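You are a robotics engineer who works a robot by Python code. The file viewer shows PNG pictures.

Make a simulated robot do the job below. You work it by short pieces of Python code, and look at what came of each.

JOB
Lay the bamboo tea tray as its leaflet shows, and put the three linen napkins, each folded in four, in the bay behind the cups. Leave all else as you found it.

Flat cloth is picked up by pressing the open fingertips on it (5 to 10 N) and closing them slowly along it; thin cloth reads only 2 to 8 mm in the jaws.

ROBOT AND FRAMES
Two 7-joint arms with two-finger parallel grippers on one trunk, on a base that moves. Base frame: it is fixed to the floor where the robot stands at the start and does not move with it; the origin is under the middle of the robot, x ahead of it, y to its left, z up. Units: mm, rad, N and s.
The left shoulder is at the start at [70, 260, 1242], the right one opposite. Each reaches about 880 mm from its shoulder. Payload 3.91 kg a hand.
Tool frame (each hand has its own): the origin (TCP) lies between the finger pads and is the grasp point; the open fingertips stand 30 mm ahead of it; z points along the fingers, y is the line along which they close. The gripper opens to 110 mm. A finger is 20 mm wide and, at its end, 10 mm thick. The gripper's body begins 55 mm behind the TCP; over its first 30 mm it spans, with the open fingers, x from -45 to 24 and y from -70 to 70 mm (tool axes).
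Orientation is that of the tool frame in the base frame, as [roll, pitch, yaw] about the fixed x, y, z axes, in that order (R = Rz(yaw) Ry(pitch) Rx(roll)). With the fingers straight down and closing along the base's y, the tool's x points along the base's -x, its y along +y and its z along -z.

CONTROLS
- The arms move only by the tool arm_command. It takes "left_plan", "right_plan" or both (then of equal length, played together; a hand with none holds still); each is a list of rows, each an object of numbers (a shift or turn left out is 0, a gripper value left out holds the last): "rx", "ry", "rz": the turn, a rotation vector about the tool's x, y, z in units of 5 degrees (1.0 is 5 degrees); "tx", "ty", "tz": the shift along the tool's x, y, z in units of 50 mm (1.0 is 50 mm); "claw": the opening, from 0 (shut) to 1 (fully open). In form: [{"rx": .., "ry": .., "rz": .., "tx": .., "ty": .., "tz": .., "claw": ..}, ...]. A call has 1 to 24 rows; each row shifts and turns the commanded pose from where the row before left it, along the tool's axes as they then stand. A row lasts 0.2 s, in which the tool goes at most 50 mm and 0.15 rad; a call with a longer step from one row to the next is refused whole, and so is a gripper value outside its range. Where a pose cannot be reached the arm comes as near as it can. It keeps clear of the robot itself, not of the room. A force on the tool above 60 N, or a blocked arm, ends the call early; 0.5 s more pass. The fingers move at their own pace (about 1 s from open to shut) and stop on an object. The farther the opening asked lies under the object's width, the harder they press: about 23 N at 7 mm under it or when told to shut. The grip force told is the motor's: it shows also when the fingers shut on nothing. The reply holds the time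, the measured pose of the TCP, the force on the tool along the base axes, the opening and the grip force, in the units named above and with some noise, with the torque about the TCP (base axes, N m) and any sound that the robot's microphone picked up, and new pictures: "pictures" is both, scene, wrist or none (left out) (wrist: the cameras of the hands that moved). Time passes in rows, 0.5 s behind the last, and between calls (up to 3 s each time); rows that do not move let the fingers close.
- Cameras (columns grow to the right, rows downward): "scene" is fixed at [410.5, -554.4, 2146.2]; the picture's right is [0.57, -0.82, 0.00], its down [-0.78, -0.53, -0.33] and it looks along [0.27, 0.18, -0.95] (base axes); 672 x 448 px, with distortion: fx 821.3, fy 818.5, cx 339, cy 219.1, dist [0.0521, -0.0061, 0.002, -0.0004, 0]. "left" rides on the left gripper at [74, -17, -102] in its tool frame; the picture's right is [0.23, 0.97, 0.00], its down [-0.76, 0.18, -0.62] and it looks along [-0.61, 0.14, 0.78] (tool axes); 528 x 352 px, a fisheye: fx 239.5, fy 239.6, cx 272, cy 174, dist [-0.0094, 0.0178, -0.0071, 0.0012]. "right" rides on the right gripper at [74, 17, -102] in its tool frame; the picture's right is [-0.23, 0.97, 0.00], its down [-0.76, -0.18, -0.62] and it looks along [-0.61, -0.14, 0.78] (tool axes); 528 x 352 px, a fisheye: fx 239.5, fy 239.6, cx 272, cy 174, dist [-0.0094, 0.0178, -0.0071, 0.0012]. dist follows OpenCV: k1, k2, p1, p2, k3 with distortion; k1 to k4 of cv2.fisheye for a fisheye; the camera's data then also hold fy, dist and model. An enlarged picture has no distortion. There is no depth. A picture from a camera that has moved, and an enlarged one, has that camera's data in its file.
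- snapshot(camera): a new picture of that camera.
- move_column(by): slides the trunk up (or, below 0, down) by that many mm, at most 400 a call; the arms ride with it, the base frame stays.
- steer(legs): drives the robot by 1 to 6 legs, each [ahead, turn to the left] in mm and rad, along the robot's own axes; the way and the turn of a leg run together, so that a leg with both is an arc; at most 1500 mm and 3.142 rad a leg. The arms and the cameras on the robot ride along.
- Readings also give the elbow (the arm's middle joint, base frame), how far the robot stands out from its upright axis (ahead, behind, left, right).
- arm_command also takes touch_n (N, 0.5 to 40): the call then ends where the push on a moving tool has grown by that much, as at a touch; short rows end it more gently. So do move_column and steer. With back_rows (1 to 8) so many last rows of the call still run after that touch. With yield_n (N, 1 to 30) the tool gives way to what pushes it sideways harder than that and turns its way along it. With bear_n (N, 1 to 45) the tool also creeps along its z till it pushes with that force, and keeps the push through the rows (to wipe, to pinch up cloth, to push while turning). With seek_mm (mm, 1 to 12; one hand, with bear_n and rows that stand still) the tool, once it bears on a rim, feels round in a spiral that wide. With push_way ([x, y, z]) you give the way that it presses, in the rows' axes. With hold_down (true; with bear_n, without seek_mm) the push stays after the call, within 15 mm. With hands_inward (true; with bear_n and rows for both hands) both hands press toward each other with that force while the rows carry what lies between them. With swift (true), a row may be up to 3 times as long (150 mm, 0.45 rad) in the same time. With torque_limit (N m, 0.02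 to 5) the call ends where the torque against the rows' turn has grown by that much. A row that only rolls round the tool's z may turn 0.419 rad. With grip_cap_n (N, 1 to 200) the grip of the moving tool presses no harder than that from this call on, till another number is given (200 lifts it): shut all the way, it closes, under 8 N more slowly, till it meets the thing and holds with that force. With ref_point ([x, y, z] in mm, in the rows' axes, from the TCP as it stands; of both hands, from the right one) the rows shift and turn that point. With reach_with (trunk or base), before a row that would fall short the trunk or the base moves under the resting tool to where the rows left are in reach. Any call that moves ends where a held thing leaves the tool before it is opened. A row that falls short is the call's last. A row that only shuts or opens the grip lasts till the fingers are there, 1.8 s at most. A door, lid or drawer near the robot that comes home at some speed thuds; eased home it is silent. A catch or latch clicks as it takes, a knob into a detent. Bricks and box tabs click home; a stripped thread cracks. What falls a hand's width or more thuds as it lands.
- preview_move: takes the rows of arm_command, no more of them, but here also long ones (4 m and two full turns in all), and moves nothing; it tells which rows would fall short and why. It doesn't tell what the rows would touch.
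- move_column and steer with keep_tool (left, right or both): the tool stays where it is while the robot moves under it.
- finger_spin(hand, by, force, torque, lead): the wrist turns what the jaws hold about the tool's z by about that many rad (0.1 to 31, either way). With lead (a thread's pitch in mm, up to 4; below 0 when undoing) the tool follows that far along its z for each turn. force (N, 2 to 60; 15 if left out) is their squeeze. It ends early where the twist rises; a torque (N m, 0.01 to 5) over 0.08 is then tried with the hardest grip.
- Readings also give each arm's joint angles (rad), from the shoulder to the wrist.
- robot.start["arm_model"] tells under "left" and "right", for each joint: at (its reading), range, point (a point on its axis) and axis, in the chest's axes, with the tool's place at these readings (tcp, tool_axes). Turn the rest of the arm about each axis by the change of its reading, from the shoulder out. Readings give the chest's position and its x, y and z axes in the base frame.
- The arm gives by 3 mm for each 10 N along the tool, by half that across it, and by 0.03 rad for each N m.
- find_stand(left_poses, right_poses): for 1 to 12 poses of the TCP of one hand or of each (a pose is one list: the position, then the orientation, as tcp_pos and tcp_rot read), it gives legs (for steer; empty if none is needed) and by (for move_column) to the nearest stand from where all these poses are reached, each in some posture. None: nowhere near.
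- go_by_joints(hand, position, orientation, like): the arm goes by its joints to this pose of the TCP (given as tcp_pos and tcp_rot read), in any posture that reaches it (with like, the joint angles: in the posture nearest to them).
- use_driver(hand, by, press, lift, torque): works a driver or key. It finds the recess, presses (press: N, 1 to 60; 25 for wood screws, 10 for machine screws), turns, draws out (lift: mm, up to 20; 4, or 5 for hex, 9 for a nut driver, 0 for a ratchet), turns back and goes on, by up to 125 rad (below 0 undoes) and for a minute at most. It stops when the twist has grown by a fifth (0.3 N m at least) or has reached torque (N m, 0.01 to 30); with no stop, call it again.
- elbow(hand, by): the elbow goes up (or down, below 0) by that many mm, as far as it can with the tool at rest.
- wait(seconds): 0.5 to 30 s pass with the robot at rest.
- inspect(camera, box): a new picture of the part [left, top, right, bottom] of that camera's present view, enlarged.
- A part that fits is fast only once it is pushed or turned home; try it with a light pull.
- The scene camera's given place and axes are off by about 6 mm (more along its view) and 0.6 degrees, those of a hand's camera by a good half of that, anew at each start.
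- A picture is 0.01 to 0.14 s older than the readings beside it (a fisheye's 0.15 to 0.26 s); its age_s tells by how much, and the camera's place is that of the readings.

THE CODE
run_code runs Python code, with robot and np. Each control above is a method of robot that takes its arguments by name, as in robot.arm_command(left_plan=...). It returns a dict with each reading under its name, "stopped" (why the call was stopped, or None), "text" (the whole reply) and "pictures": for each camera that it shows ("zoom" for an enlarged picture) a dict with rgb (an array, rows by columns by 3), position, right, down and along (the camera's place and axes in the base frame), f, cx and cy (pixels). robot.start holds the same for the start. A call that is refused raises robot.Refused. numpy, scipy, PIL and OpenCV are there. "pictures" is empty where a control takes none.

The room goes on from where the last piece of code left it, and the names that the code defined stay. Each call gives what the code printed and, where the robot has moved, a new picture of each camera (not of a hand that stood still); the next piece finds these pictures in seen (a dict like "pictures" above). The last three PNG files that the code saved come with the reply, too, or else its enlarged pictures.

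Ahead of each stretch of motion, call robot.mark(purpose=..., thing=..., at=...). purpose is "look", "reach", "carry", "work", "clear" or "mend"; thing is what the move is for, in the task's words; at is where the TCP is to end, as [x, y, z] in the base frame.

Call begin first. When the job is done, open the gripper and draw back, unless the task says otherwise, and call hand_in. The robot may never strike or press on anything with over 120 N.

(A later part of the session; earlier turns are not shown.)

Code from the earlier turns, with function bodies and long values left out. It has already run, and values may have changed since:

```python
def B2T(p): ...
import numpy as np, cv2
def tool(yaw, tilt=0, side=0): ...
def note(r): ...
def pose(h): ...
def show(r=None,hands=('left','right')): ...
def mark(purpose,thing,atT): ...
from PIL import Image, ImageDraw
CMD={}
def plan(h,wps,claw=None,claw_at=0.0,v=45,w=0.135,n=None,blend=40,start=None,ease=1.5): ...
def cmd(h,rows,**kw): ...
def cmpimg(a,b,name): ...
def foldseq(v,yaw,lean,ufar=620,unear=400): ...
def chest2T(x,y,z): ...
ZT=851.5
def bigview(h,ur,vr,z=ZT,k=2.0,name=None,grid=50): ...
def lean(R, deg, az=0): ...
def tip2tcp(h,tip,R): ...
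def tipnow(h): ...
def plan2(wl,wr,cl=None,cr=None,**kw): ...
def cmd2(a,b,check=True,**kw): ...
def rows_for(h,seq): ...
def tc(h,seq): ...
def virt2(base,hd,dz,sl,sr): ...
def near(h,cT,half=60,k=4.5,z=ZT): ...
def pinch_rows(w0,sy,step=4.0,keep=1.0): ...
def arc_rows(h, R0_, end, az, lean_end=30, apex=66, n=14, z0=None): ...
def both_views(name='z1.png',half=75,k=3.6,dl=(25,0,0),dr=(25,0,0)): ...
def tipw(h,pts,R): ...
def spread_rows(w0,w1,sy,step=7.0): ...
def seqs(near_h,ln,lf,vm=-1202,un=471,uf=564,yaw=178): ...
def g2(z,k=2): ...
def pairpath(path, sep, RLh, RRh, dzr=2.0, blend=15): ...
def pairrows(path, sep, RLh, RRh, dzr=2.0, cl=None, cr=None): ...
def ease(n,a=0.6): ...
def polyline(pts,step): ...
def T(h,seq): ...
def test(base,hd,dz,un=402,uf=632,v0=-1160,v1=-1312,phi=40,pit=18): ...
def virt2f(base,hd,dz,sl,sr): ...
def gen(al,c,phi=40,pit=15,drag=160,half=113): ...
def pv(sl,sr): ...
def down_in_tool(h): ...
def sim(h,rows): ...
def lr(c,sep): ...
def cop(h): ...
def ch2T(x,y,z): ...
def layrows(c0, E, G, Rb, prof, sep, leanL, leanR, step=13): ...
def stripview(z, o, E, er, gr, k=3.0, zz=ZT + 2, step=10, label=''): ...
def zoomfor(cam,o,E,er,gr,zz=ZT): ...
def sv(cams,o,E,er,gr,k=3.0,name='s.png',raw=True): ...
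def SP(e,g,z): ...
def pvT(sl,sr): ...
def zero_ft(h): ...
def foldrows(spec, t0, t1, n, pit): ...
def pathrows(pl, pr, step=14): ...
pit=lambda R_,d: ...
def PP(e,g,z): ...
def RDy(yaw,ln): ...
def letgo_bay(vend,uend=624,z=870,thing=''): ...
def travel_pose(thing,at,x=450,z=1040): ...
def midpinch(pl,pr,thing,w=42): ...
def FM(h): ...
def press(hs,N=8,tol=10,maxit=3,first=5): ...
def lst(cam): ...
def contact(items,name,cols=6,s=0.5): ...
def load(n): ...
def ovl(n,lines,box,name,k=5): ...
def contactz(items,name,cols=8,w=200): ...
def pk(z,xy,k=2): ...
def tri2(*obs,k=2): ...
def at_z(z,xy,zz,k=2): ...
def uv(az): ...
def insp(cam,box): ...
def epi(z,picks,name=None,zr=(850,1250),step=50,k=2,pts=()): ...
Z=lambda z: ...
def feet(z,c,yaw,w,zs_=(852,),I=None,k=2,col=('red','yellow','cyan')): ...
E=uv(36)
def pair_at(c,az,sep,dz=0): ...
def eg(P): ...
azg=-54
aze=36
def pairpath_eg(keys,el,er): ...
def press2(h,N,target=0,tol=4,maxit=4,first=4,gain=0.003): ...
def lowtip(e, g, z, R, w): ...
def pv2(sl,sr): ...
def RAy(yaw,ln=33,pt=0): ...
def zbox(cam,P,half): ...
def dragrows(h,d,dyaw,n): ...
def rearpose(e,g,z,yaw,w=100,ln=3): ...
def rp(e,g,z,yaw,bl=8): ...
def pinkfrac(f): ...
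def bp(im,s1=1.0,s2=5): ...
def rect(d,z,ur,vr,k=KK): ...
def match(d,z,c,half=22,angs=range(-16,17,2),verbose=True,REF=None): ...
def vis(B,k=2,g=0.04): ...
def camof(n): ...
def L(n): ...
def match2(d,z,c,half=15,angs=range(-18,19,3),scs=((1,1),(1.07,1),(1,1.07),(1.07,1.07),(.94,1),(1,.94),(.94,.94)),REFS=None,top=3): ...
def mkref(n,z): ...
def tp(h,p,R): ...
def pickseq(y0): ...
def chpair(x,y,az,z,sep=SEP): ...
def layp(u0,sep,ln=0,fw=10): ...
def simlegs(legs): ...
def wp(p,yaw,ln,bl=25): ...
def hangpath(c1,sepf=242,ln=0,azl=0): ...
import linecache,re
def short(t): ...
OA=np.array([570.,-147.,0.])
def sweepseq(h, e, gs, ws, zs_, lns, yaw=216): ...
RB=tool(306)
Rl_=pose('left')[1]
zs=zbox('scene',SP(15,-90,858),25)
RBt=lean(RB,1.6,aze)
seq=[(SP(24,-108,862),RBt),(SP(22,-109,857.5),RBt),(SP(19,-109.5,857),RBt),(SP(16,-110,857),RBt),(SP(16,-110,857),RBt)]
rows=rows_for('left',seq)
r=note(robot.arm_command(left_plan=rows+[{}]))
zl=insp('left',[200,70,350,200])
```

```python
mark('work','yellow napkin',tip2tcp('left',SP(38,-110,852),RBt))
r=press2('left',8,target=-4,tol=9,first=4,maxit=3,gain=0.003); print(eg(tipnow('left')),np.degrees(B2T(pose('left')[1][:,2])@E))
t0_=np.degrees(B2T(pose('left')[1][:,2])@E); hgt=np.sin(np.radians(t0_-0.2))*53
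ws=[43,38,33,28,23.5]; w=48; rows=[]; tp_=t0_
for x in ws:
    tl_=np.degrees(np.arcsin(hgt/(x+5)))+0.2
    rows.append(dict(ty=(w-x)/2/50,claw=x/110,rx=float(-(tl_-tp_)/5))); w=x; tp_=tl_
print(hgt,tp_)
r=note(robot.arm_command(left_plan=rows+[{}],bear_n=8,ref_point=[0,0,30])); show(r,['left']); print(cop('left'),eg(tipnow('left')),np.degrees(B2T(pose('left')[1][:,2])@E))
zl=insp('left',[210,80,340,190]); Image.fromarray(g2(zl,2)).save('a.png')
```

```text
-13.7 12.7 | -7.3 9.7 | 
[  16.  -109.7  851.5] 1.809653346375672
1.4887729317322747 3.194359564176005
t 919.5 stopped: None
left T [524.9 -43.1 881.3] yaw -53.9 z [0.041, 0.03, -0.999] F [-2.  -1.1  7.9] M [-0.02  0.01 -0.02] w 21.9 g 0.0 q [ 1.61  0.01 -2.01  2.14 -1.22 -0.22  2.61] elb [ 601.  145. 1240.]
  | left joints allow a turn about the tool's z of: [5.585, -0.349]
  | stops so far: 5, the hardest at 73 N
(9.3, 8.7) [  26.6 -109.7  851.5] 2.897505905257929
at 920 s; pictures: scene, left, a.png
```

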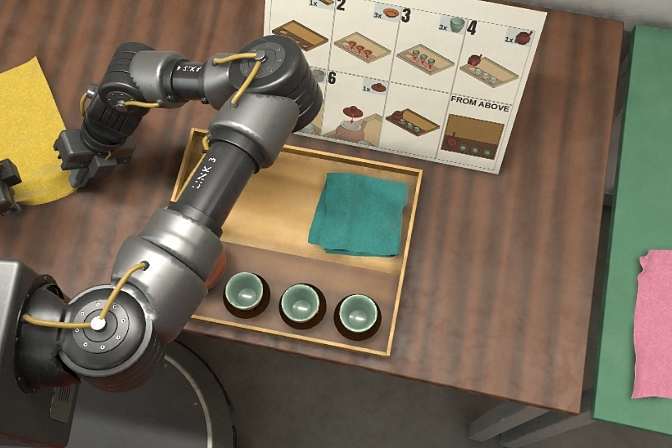

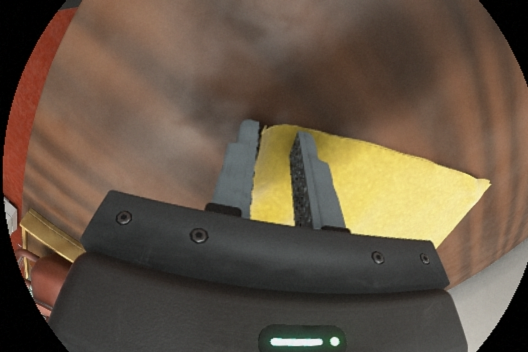

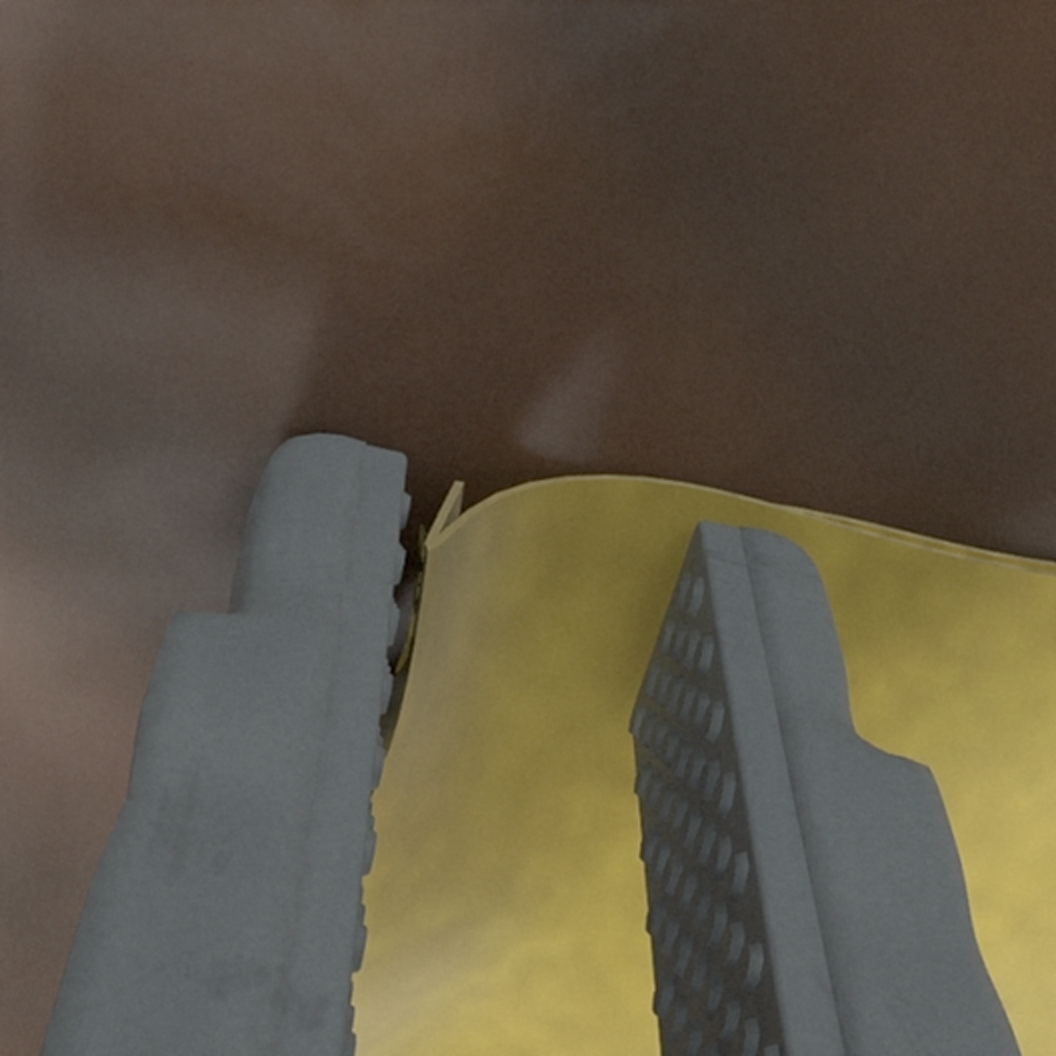

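```python
rows=[dict(rx=-0.16),dict(ty=2.5/50,claw=17.5/110,rx=-0.14),dict(ty=2.5/50,claw=13/110,rx=-0.14),dict(ty=2/50,claw=9/110),dict(ty=2/50,claw=0),{},{}]
r=note(robot.arm_command(left_plan=rows,bear_n=7.5,ref_point=[0,0,30])); show(r,['left']); print(cop('left'),eg(tipnow('left')),np.degrees(B2T(pose('left')[1][:,2])@E))
zl=insp('left',[210,80,340,190]); Image.fromarray(g2(zl,2)).save('a.png')
zs=zbox('scene',SP(15,-90,858),25); Image.fromarray(g2(zs,2)).save('b.png')
```

```text
t 921.5 stopped: None
left T [532.  -38.3 881.6] yaw -53.9 z [0.074, 0.05, -0.996] F [-0.9 -1.3  5.8] M [-0.04  0.03 -0.03] w 2.5 g 14.7 q [ 1.62 -0.   -2.02  2.14 -1.24 -0.24  2.62] elb [ 602.  142. 1243.]
  | left joints allow a turn about the tool's z of: [5.585, -0.349]
  | stops so far: 5, the hardest at 73 N
(3.5, 6.6) [  36.4 -109.2  851.9] 5.12666378795309
at 922 s; pictures: scene, left, a.png, b.png
```

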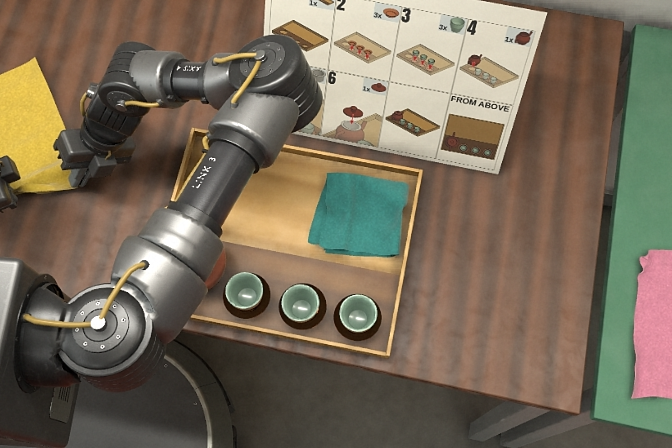

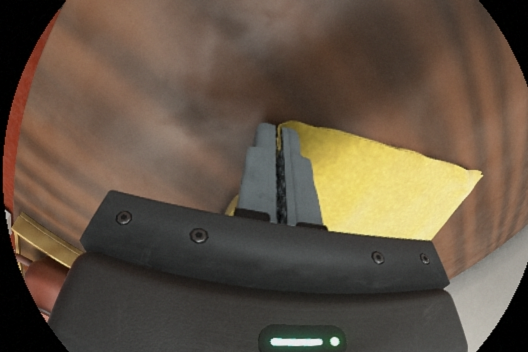

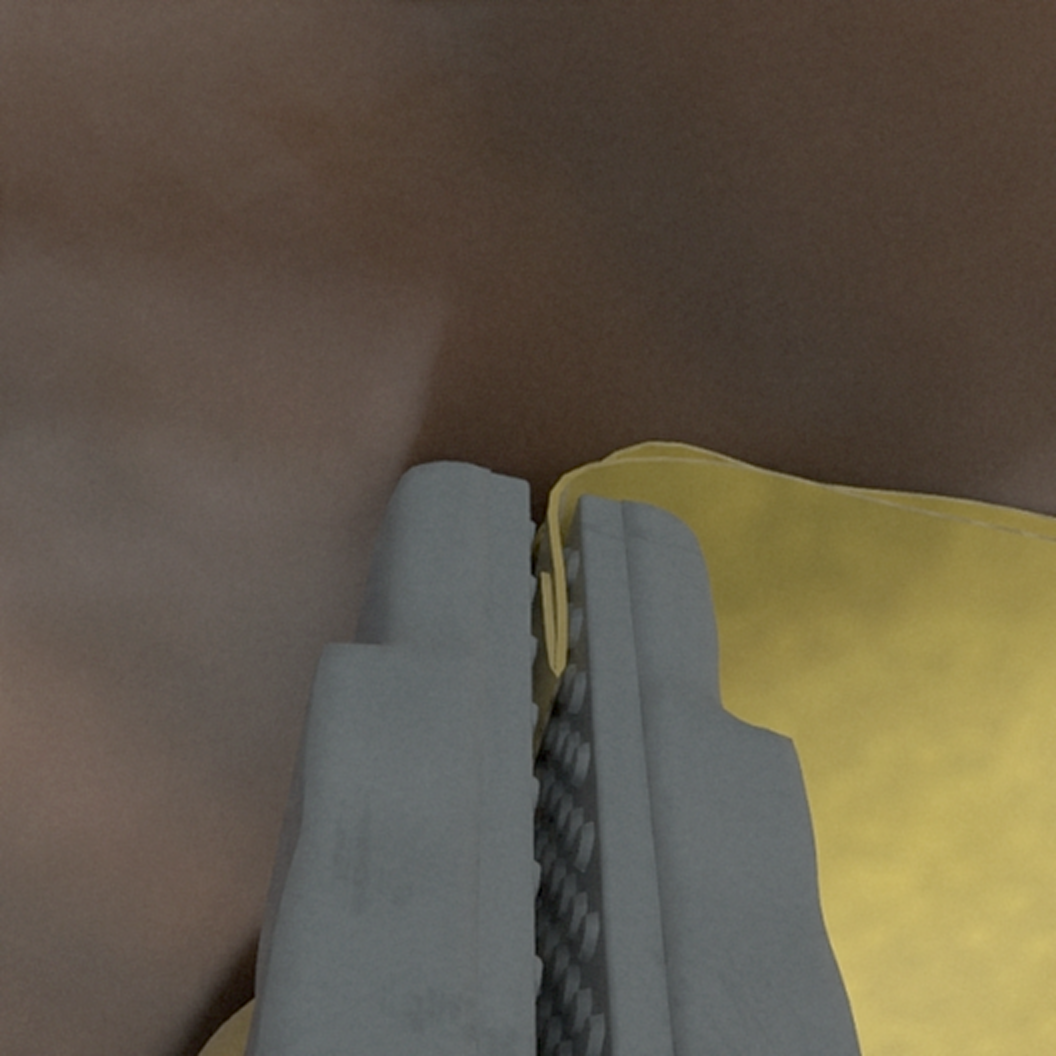

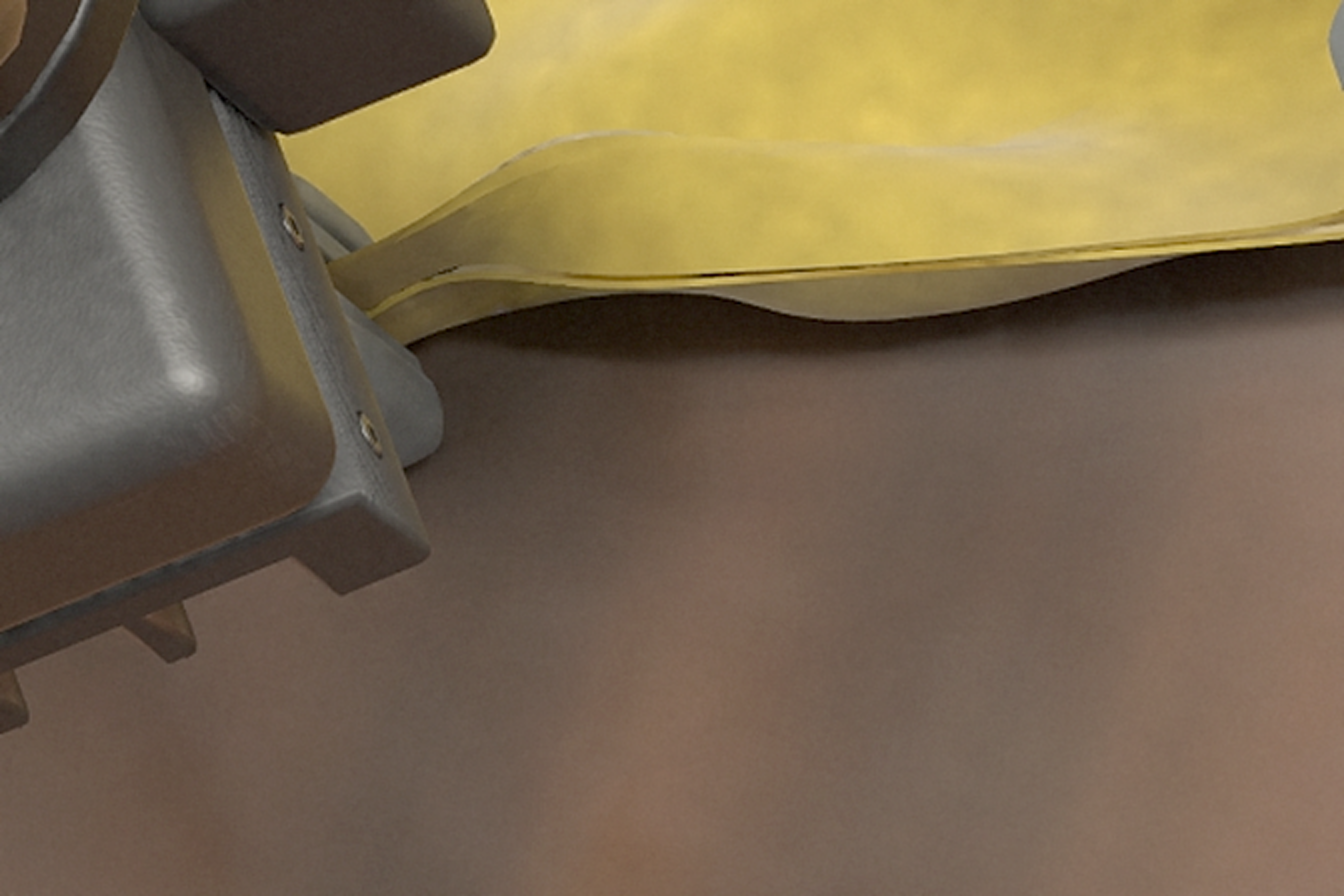

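```python
def LB(pitch,roll=4): return lean(lean(RB,roll,azg),pitch,aze)
tl=tipnow('left'); tr=tipnow('right')
pl1=[(tl,pose('left')[1]),(SP(52,-108,877),LB(3,2)),(SP(92,-106,911),LB(-2)),(SP(136,-104,933),LB(-8))]
pr1=[(tr,pose('right')[1]),(SP(30,2,892),RAy(198,32)),(SP(80,6,929),RAy(166,29)),(SP(136,10,954),RAy(126,26))]
pl2=[pl1[-1],(SP(185,-106,902),LB(-15)),(SP(231,-109,866),LB(-22))]
pr2=[pr1[-1],(SP(200,4,916),RAy(84,30,8)),(SP(261,-3,869),RAy(47,33,16))]
print(short(pv2(pl1[1:]+pl2[1:],pr1[1:]+pr2[1:])))
a,b=pathrows(pl1,pr1,step=10); mx=max(np.linalg.norm([x['rx'],x['ry'],x['rz']]) for x in b)*0.0873; print(len(a),mx)
if mx<0.149:
    mark('work','yellow napkin',tip2tcp('right',pr2[-1][0],pr2[-1][1])); r=cmd2(a+[{}],b+[{}]); print(eg(tipnow('left')),eg(tipnow('right')))
    zz=sv(['left','right','scene'],OA,E,(60,320),(-150,70),k=2.35,raw=True)
```

```text
OK
16 0.12531881799042838
t 925.1 stopped: None
left T [621.   20.9 960.5] yaw -54.3 z [-0.068, -0.139, -0.988] F [ 3.1 -3.6 -0.7] M [-0.16 -0.05 -0.01] w 2.5 g 14.6 q [ 1.74  0.36 -1.89  1.95 -1.14  0.14  2.1 ] elb [ 568.  273. 1292.]
right T [693.  -83.7 979.4] yaw 126.2 z [-0.264, 0.352, -0.898] F [-2.5  3.9 -0.1] M [0.16 0.18 0.02] w 2.0 g 18.7 q [ 1.62  0.21 -1.72  1.49 -1.11  0.38  0.84] elb [ 662. -396. 1252.]
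  | left joints allow a turn about the tool's z of: [5.236, -0.873]
  | right joints allow a turn about the tool's z of: [2.269, -4.189]
  | stops so far: 5, the hardest at 73 N
[ 136.4 -102.8  931. ] [137.    7.2 953.5]
at 925 s; pictures: scene, right, left, s.png
```

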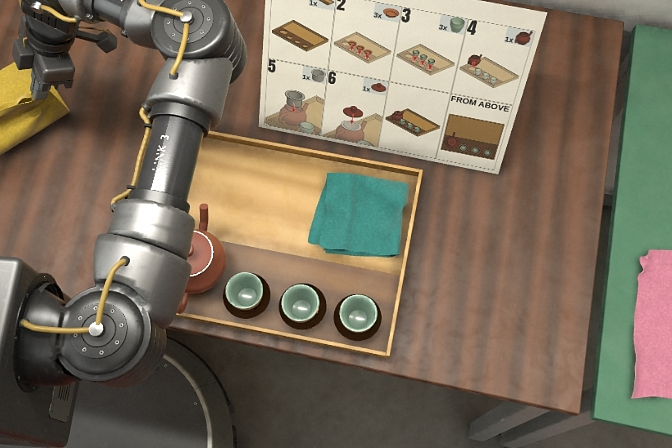

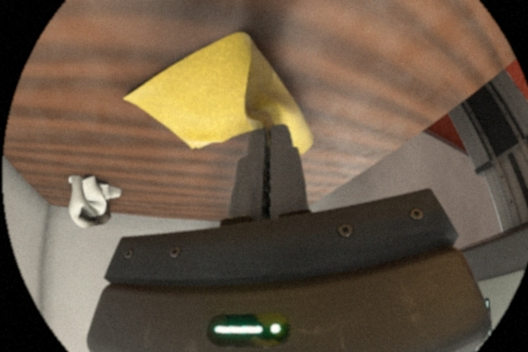

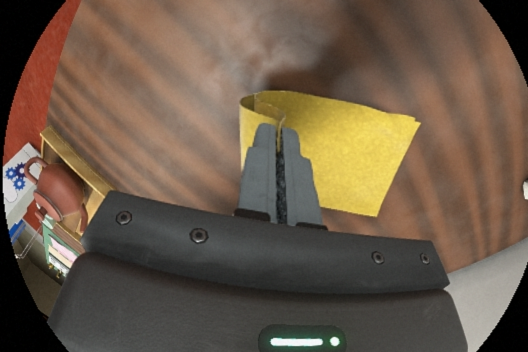

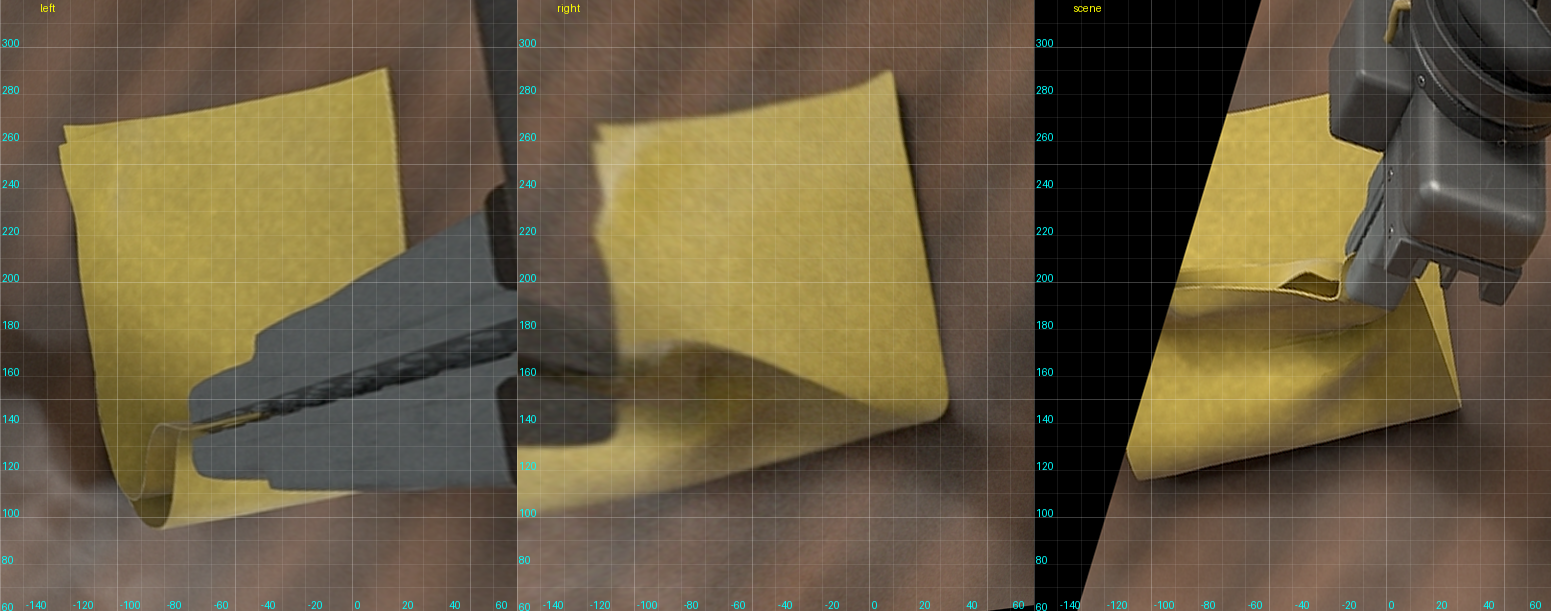

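```python
def LB2(yaw,pitch,roll=4): return lean(lean(tool(yaw),roll,yaw),pitch,yaw-270)
tl=tipnow('left'); tr=tipnow('right')
pl2=[(tl,pose('left')[1]),(SP(168,-101,ZT+65),LB2(309,-12)),(SP(200,-103,ZT+41),LB2(312,-17))]
pr2=[(tr,pose('right')[1]),(SP(181,4,ZT+84),RAy(100,28,4)),(SP(228,0,ZT+51),RAy(72,31,10))]
a,b=pathrows(pl2,pr2,step=10); mx=max(np.linalg.norm([x['rx'],x['ry'],x['rz']]) for x in b)*0.0873; print(len(a),mx)
r=cmd2(a+[{}],b+[{}]); print(eg(tipnow('left')),eg(tipnow('right')))
zz=sv(['left','right','scene'],OA,E,(80,340),(-150,70),k=2.35,raw=False)
```

```text
11 0.09909471501003524
t 927.9 stopped: None
left T [675.8  63.2 921. ] yaw -47.6 z [-0.171, -0.25, -0.953] F [ 2.9 -1.3 -1.4] M [-0.14 -0.    0.  ] w 2.5 g 15.2 q [ 1.66  0.41 -1.95  1.61 -1.08  0.34  1.85] elb [ 562.  293. 1256.]
right T [759.9 -30.2 926.6] yaw 79.2 z [-0.179, 0.503, -0.846] F [-2.3  1.8  0.8] M [0.07 0.17 0.1 ] w 2.3 g 19.3 q [ 1.43  0.08 -1.6   1.07 -1.08  0.3   1.4 ] elb [ 656. -348. 1185.]
  | left joints allow a turn about the tool's z of: [5.061, -1.222]
  | right joints allow a turn about the tool's z of: [1.92, -5.061]
  | stops so far: 5, the hardest at 73 N
[ 201.1 -103.9  892.6] [227.4   1.1 902.2]
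at 928 s; pictures: scene, right, left, s.png
```

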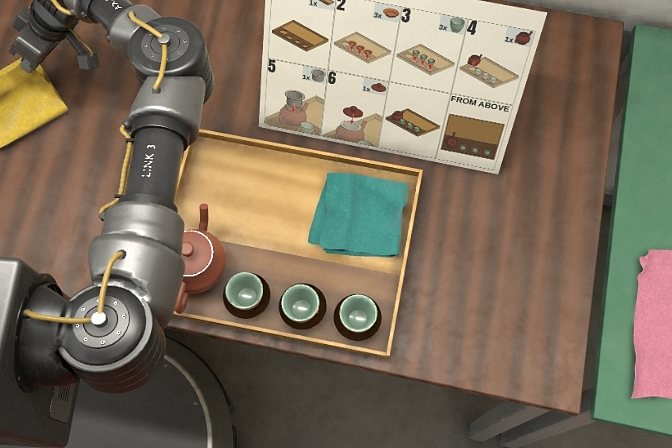

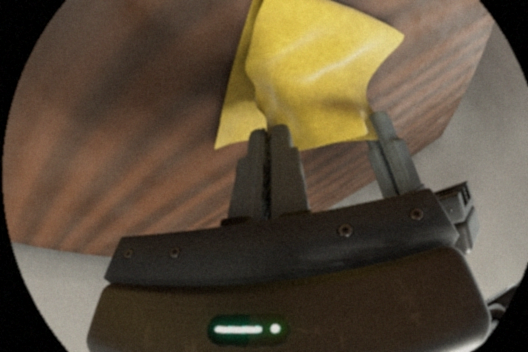

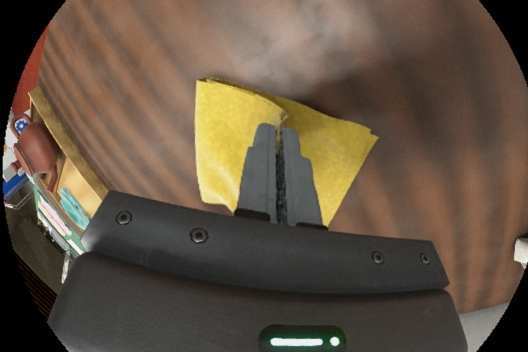

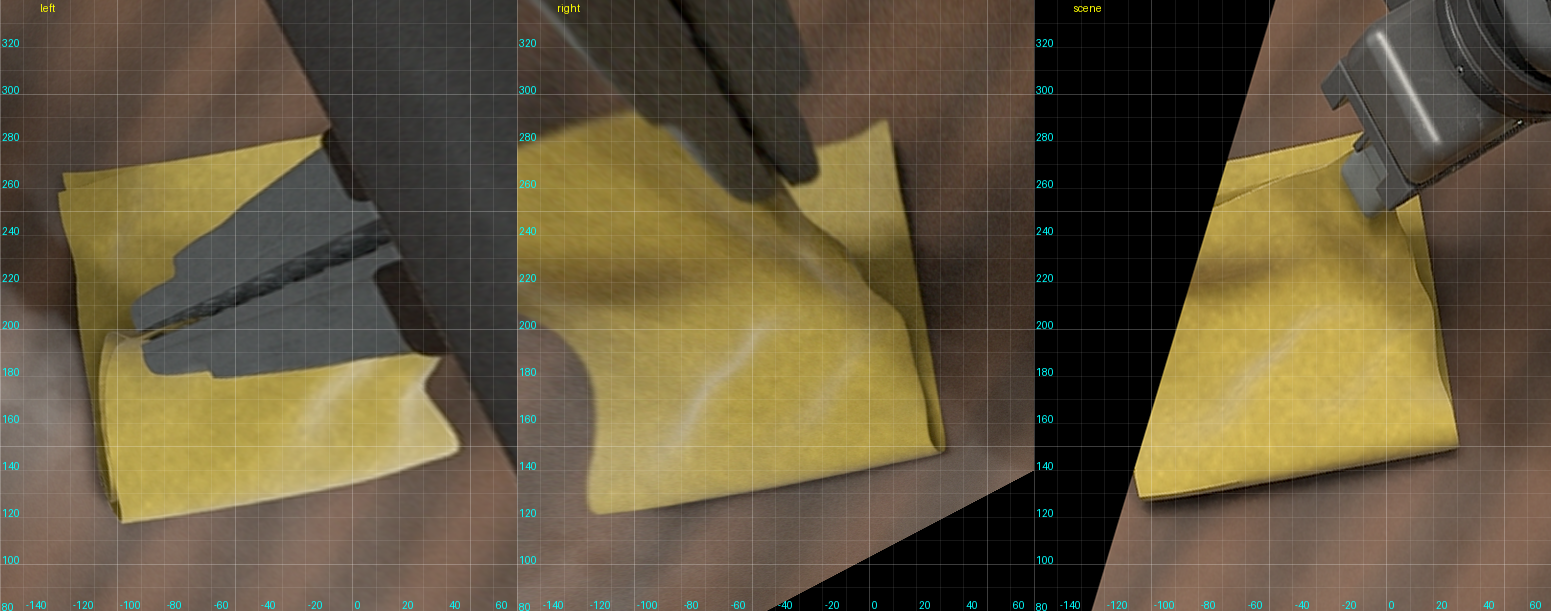

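```python
tl=tipnow('left'); tr=tipnow('right')
pl3=[(tl,pose('left')[1]),(SP(217,-103.5,ZT+24),LB2(313.5,-20)),(SP(229,-104,ZT+11),LB2(314.5,-23))]
pr3=[(tr,pose('right')[1]),(SP(252,-3,ZT+31),RAy(57,32,13)),(SP(270,-6,ZT+16),RAy(45,33,16))]
a,b=pathrows(pl3,pr3,step=9); mx=max(np.linalg.norm([x['rx'],x['ry'],x['rz']]) for x in b)*0.0873; print(len(a),mx)
r=cmd2(a+[{}],b+[{}]); print(eg(tipnow('left')),eg(tipnow('right')))
zz=sv(['left','right','scene'],OA,E,(100,340),(-150,70),k=2.35,raw=True)
```

```text
7 0.07047324740765899
t 929.9 stopped: None
left T [699.4  82.3 888.8] yaw -45.4 z [-0.232, -0.317, -0.92] F [ 1.9 -0.2 -0.9] M [-0.12  0.02  0.  ] w 2.5 g 15.0 q [ 1.58  0.39 -1.99  1.37 -1.05  0.48  1.7 ] elb [ 567.  284. 1229.]
right T [789.2  -2.8 891. ] yaw 55.8 z [-0.13, 0.574, -0.808] F [-0.8  0.1  0.5] M [0.09 0.15 0.09] w 2.0 g 18.7 q [ 1.34 -0.03 -1.53  0.77 -1.04  0.3   1.62] elb [ 643. -308. 1152.]
  | left joints allow a turn about the tool's z of: [5.061, -1.396]
  | right joints allow a turn about the tool's z of: [1.92, -5.585]
  | stops so far: 5, the hardest at 73 N
[ 228.8 -104.9  861.4] [269.6  -4.7 867.8]
at 930 s; pictures: scene, right, left, s.png
```

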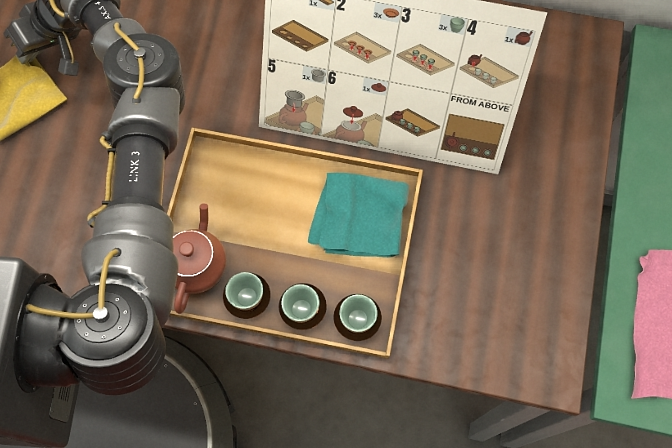

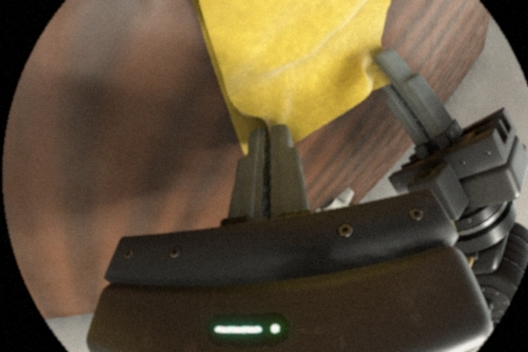

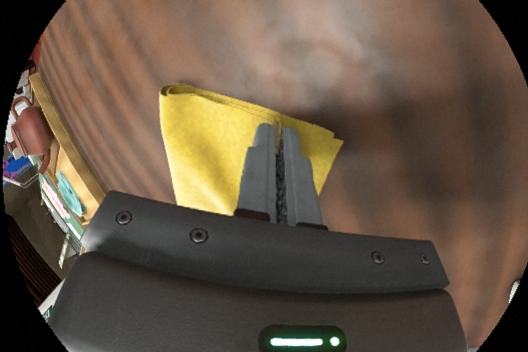

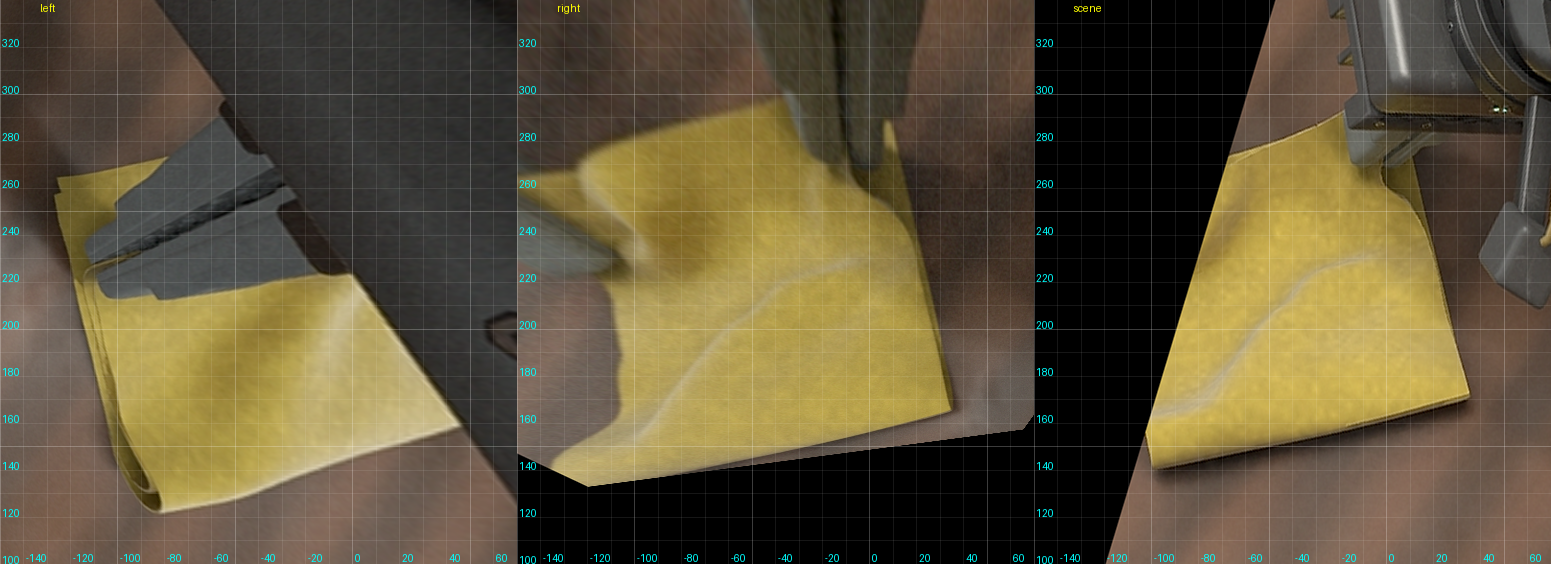

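```python
tl=tipnow('left'); tr=tipnow('right'); Rl_=pose('left')[1]; Rr_=pose('right')[1]
Eq=uv(46); Gq=uv(-44)
mark('clear','yellow napkin',tip2tcp('right',tr+Z(30)+30*Gq,Rr_))
a=rows_for('left',[(tl+3*Eq+Z(0.5),LB2(314.5,-19)),(tl+10*Eq+Z(1),LB2(314.5,-14)),(tl+18*Eq+Z(1),LB2(314.5,-9)),(tl+24*Eq+Z(0),LB2(314.5,-5)),(tl+26*Eq+Z(-1),LB2(314.5,-4))])
b=rows_for('right',[(tr+1*Gq,Rr_),(tr+5*Gq+Z(2),Rr_),(tr+12*Gq+Z(6),Rr_),(tr+20*Gq+Z(12),Rr_),(tr+26*Gq+Z(18),Rr_)])
a[0]['claw']=14/110; a[1]['claw']=30/110; a[2]['claw']=44/110; b[0]['claw']=12/110; b[1]['claw']=26/110
r=cmd2(a,b); CMD.clear()
zz=sv(['left','right','scene'],OA,E,(100,340),(-150,70),k=2.35,raw=False)
zl=insp('left',[150,50,400,220]); zr=insp('right',[170,0,420,200]); Image.fromarray(np.hstack([g2(zl,1.5),g2(zr,1.5)])).save('a.png')
```

```text
t 931.4 stopped: None
left T [710.3  94.7 890.2] yaw -45.5 z [0.003, -0.098, -0.995] F [ 0.2  0.1 -0.8] M [-0.06  0.02 -0.03] w 44.3 g 0.1 q [ 1.65  0.38 -2.04  1.57 -1.04  0.11  1.86] elb [ 567.  283. 1252.]
right T [809.5 -20.8 909.5] yaw 55.9 z [-0.132, 0.575, -0.807] F [ 0.5 -0.4  0.4] M [0.01 0.07 0.01] w 26.0 g 0.0 q [ 1.39 -0.02 -1.56  0.7  -1.07  0.39  1.57] elb [ 647. -308. 1169.]
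  | left joints allow a turn about the tool's z of: [5.061, -1.222]
  | right joints allow a turn about the tool's z of: [2.094, -5.411]
  | stops so far: 5, the hardest at 73 N
at 931 s; pictures: scene, right, left, s.png, a.png
```

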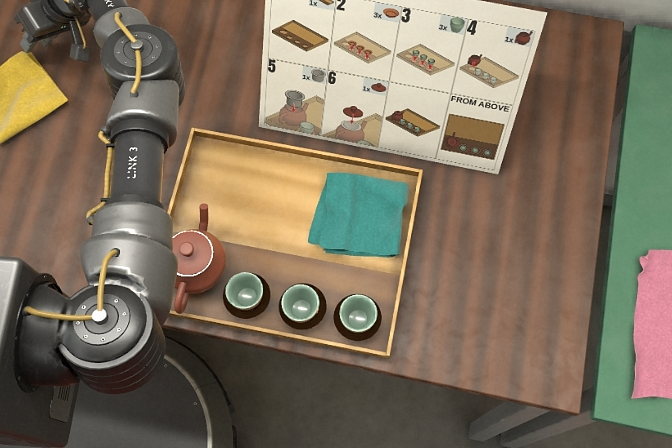

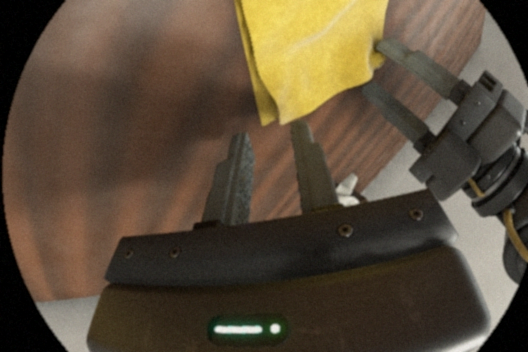

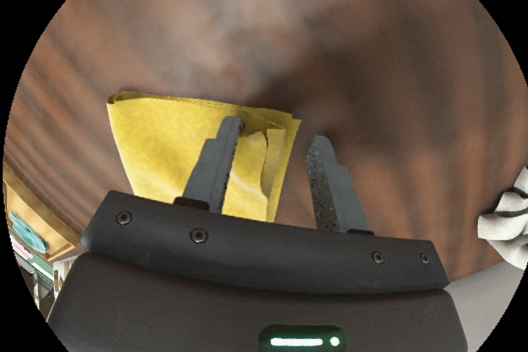

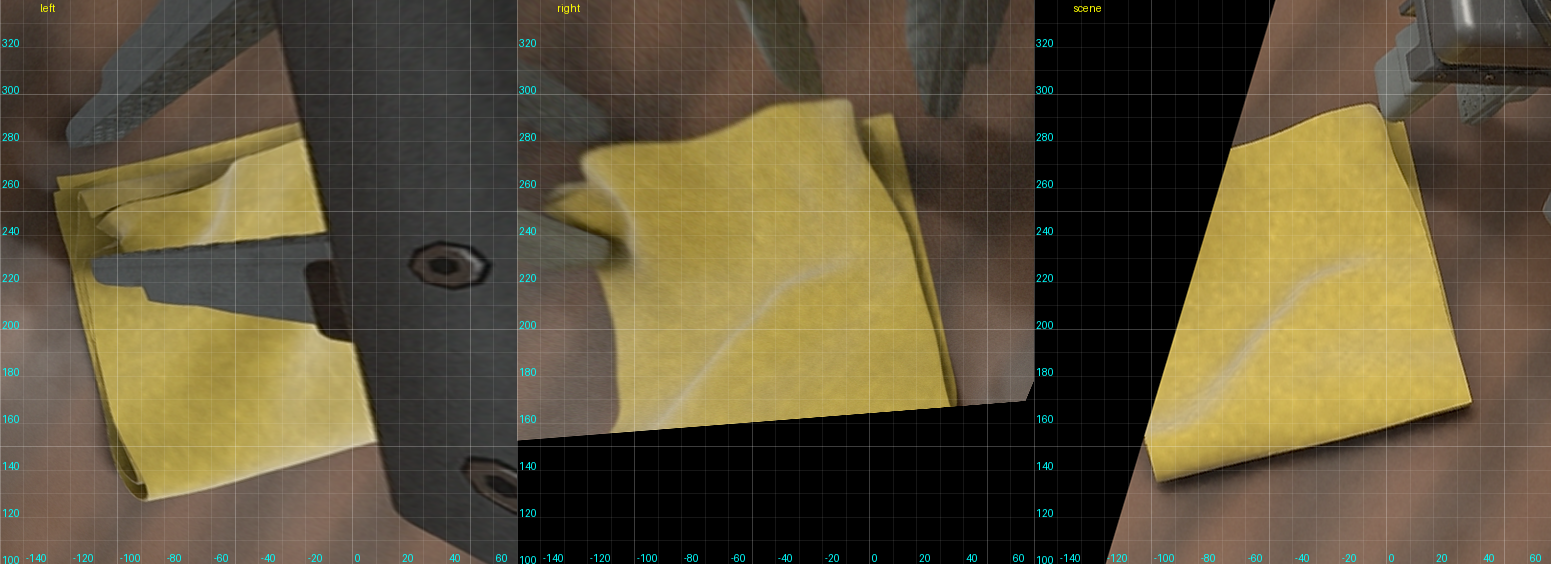

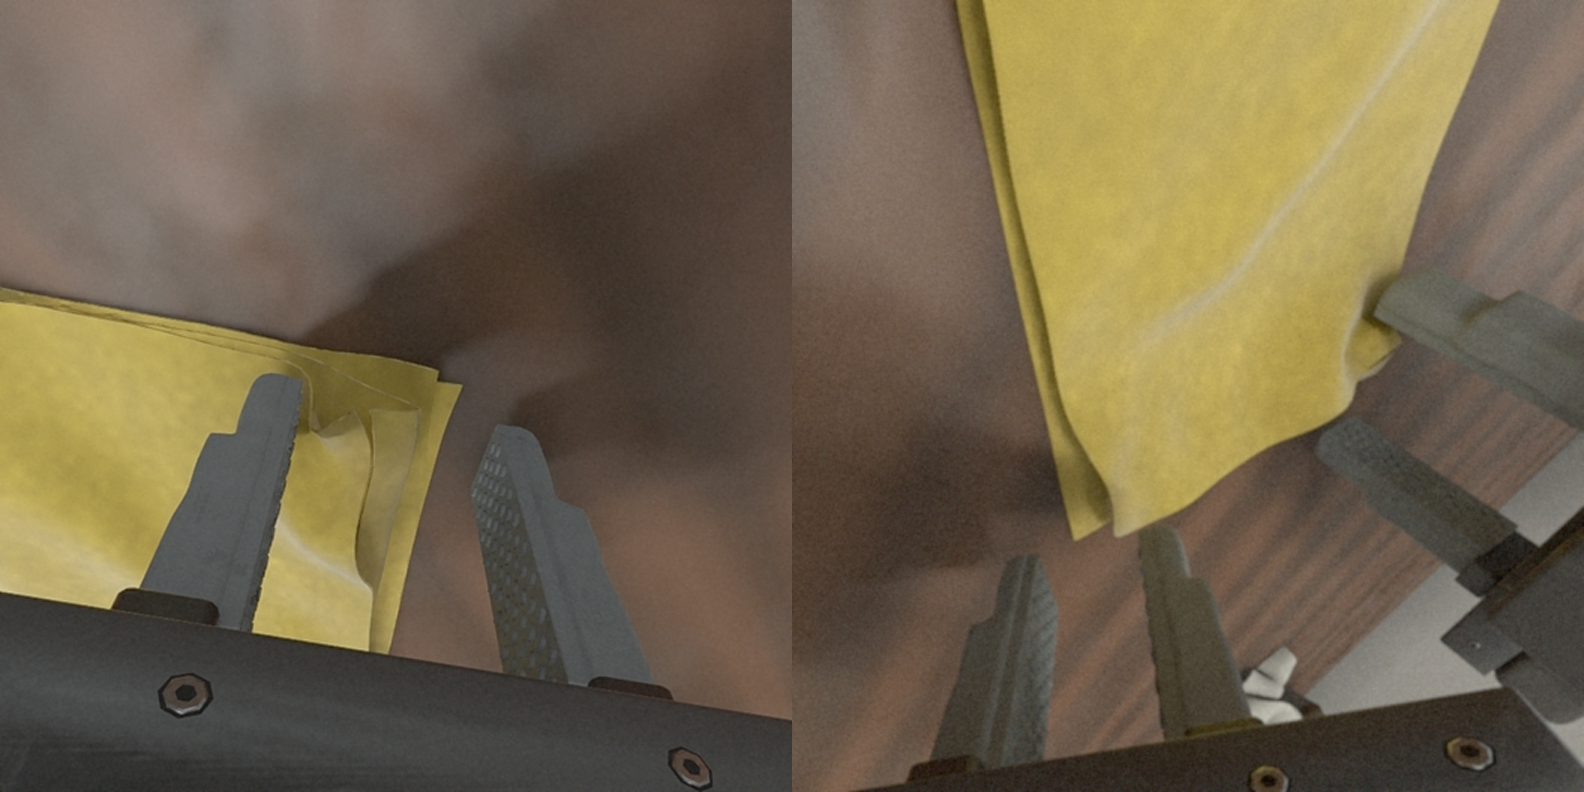

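```python
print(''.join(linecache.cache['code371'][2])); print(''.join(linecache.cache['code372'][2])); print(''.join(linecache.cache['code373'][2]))
tl=tipnow('left'); tr=tipnow('right'); Rl_=pose('left')[1]; Rr_=pose('right')[1]
azp=aze+15; EP=uv(azp); GP=uv(azp-90); OP=SP(150,-31,0); print(OP)
RG=lean(tool(azp+90),3.5,azp)
Rs=LB2(316,2,2)
wl=[(tip2tcp('left',np.r_[(tl+4*Eq)[:2],857.3],Rs),Rs,3),(tip2tcp('left',np.r_[(tl+36*Eq)[:2],856.8],Rs),Rs,8),(tip2tcp('left',np.r_[(tl+50*Eq)[:2],885],Rs),Rs,15),(tip2tcp('left',(765,175,925),tool(300)),tool(300))]
Rm=lean(tool(100),15,126)
wr=[(tip2tcp('right',SP(235,40,915),Rm),Rm,30),(tip2tcp('right',PP(9,22,908),RG),RG,20),(tip2tcp('right',PP(10,0,888),RG),RG)]
a,b=plan2(wl,wr,cr=30,v=12); print(len(a),robot.preview_move(left_plan=a,right_plan=b)['text'][:400])
print(np.c_[sim('left',a),sim('right',b)].round())
```

```text
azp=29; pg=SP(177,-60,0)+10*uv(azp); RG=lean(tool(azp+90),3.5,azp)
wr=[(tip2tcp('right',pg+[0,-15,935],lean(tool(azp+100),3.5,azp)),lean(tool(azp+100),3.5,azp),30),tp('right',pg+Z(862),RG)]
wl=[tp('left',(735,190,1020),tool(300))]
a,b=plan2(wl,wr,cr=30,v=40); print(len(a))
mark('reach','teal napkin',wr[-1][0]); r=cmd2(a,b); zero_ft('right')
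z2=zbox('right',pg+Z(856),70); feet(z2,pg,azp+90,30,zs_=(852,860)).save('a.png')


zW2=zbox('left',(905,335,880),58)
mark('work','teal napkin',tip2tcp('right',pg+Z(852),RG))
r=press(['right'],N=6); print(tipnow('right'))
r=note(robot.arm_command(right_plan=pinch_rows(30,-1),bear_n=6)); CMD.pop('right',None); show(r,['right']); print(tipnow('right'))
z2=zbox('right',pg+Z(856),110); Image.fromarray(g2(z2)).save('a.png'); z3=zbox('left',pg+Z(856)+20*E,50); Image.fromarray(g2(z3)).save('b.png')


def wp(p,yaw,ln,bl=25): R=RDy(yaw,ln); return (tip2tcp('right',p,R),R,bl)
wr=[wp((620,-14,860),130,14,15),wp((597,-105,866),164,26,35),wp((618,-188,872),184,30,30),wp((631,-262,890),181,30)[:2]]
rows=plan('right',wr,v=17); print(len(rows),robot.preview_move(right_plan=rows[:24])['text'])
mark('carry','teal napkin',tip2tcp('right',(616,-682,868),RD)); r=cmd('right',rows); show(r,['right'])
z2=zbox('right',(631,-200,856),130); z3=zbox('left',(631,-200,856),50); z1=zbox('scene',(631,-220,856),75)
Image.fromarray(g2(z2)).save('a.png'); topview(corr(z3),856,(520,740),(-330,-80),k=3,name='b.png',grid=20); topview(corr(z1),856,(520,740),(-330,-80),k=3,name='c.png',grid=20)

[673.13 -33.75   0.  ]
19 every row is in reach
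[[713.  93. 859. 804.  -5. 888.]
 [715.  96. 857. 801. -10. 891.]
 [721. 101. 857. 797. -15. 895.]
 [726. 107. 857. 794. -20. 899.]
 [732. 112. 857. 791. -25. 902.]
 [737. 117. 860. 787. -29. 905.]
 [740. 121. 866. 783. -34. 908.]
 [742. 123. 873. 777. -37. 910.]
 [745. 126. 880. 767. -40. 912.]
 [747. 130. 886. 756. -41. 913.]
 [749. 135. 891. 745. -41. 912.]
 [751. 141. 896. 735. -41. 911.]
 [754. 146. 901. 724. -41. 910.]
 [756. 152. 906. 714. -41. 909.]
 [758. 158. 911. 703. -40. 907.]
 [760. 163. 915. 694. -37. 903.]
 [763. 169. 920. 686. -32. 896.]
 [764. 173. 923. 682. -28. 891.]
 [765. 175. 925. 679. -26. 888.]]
at 931 s; pictures: scene
```

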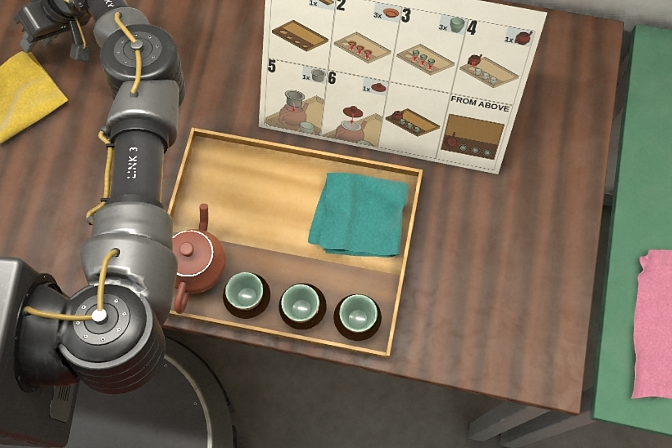

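```python
mark('reach','yellow napkin',tip2tcp('right',PP(10,0,853),RG)); r=cmd2(a,b); zero_ft('right')
zz=sv(['left','right','scene'],OA,E,(100,340),(-150,70),k=2.35,raw=False)
z2=zbox('right',PP(30,0,856),100); feet(z2,PP(10,0,0),azp+90,30,zs_=(852,864)).save('a.png')
```

```text
t 935.7 stopped: None
left T [765.1 175.4 954.7] yaw -60.2 z [-0.006, -0.003, -1.0] F [ 0.   0.1 -0.6] M [-0.02  0.01 -0.03] w 44.3 g 0.1 q [ 1.8   0.36 -2.16  1.33 -1.12  0.33  1.38] elb [ 564.  278. 1304.]
right T [678.2 -27.5 916.4] yaw 140.7 z [0.038, 0.05, -0.998] F [ 0.6  0.1 -0.7] M [-0.    0.09  0.  ] w 30.0 g 0.0 q [ 1.72 -0.18 -2.05  1.42 -1.04  0.18  0.86] elb [ 635. -255. 1280.]
  | left joints allow a turn about the tool's z of: [4.538, -1.745]
  | right joints allow a turn about the tool's z of: [2.269, -4.189]
  | stops so far: 5, the hardest at 73 N
at 936 s; pictures: scene, right, left, s.png, a.png
```

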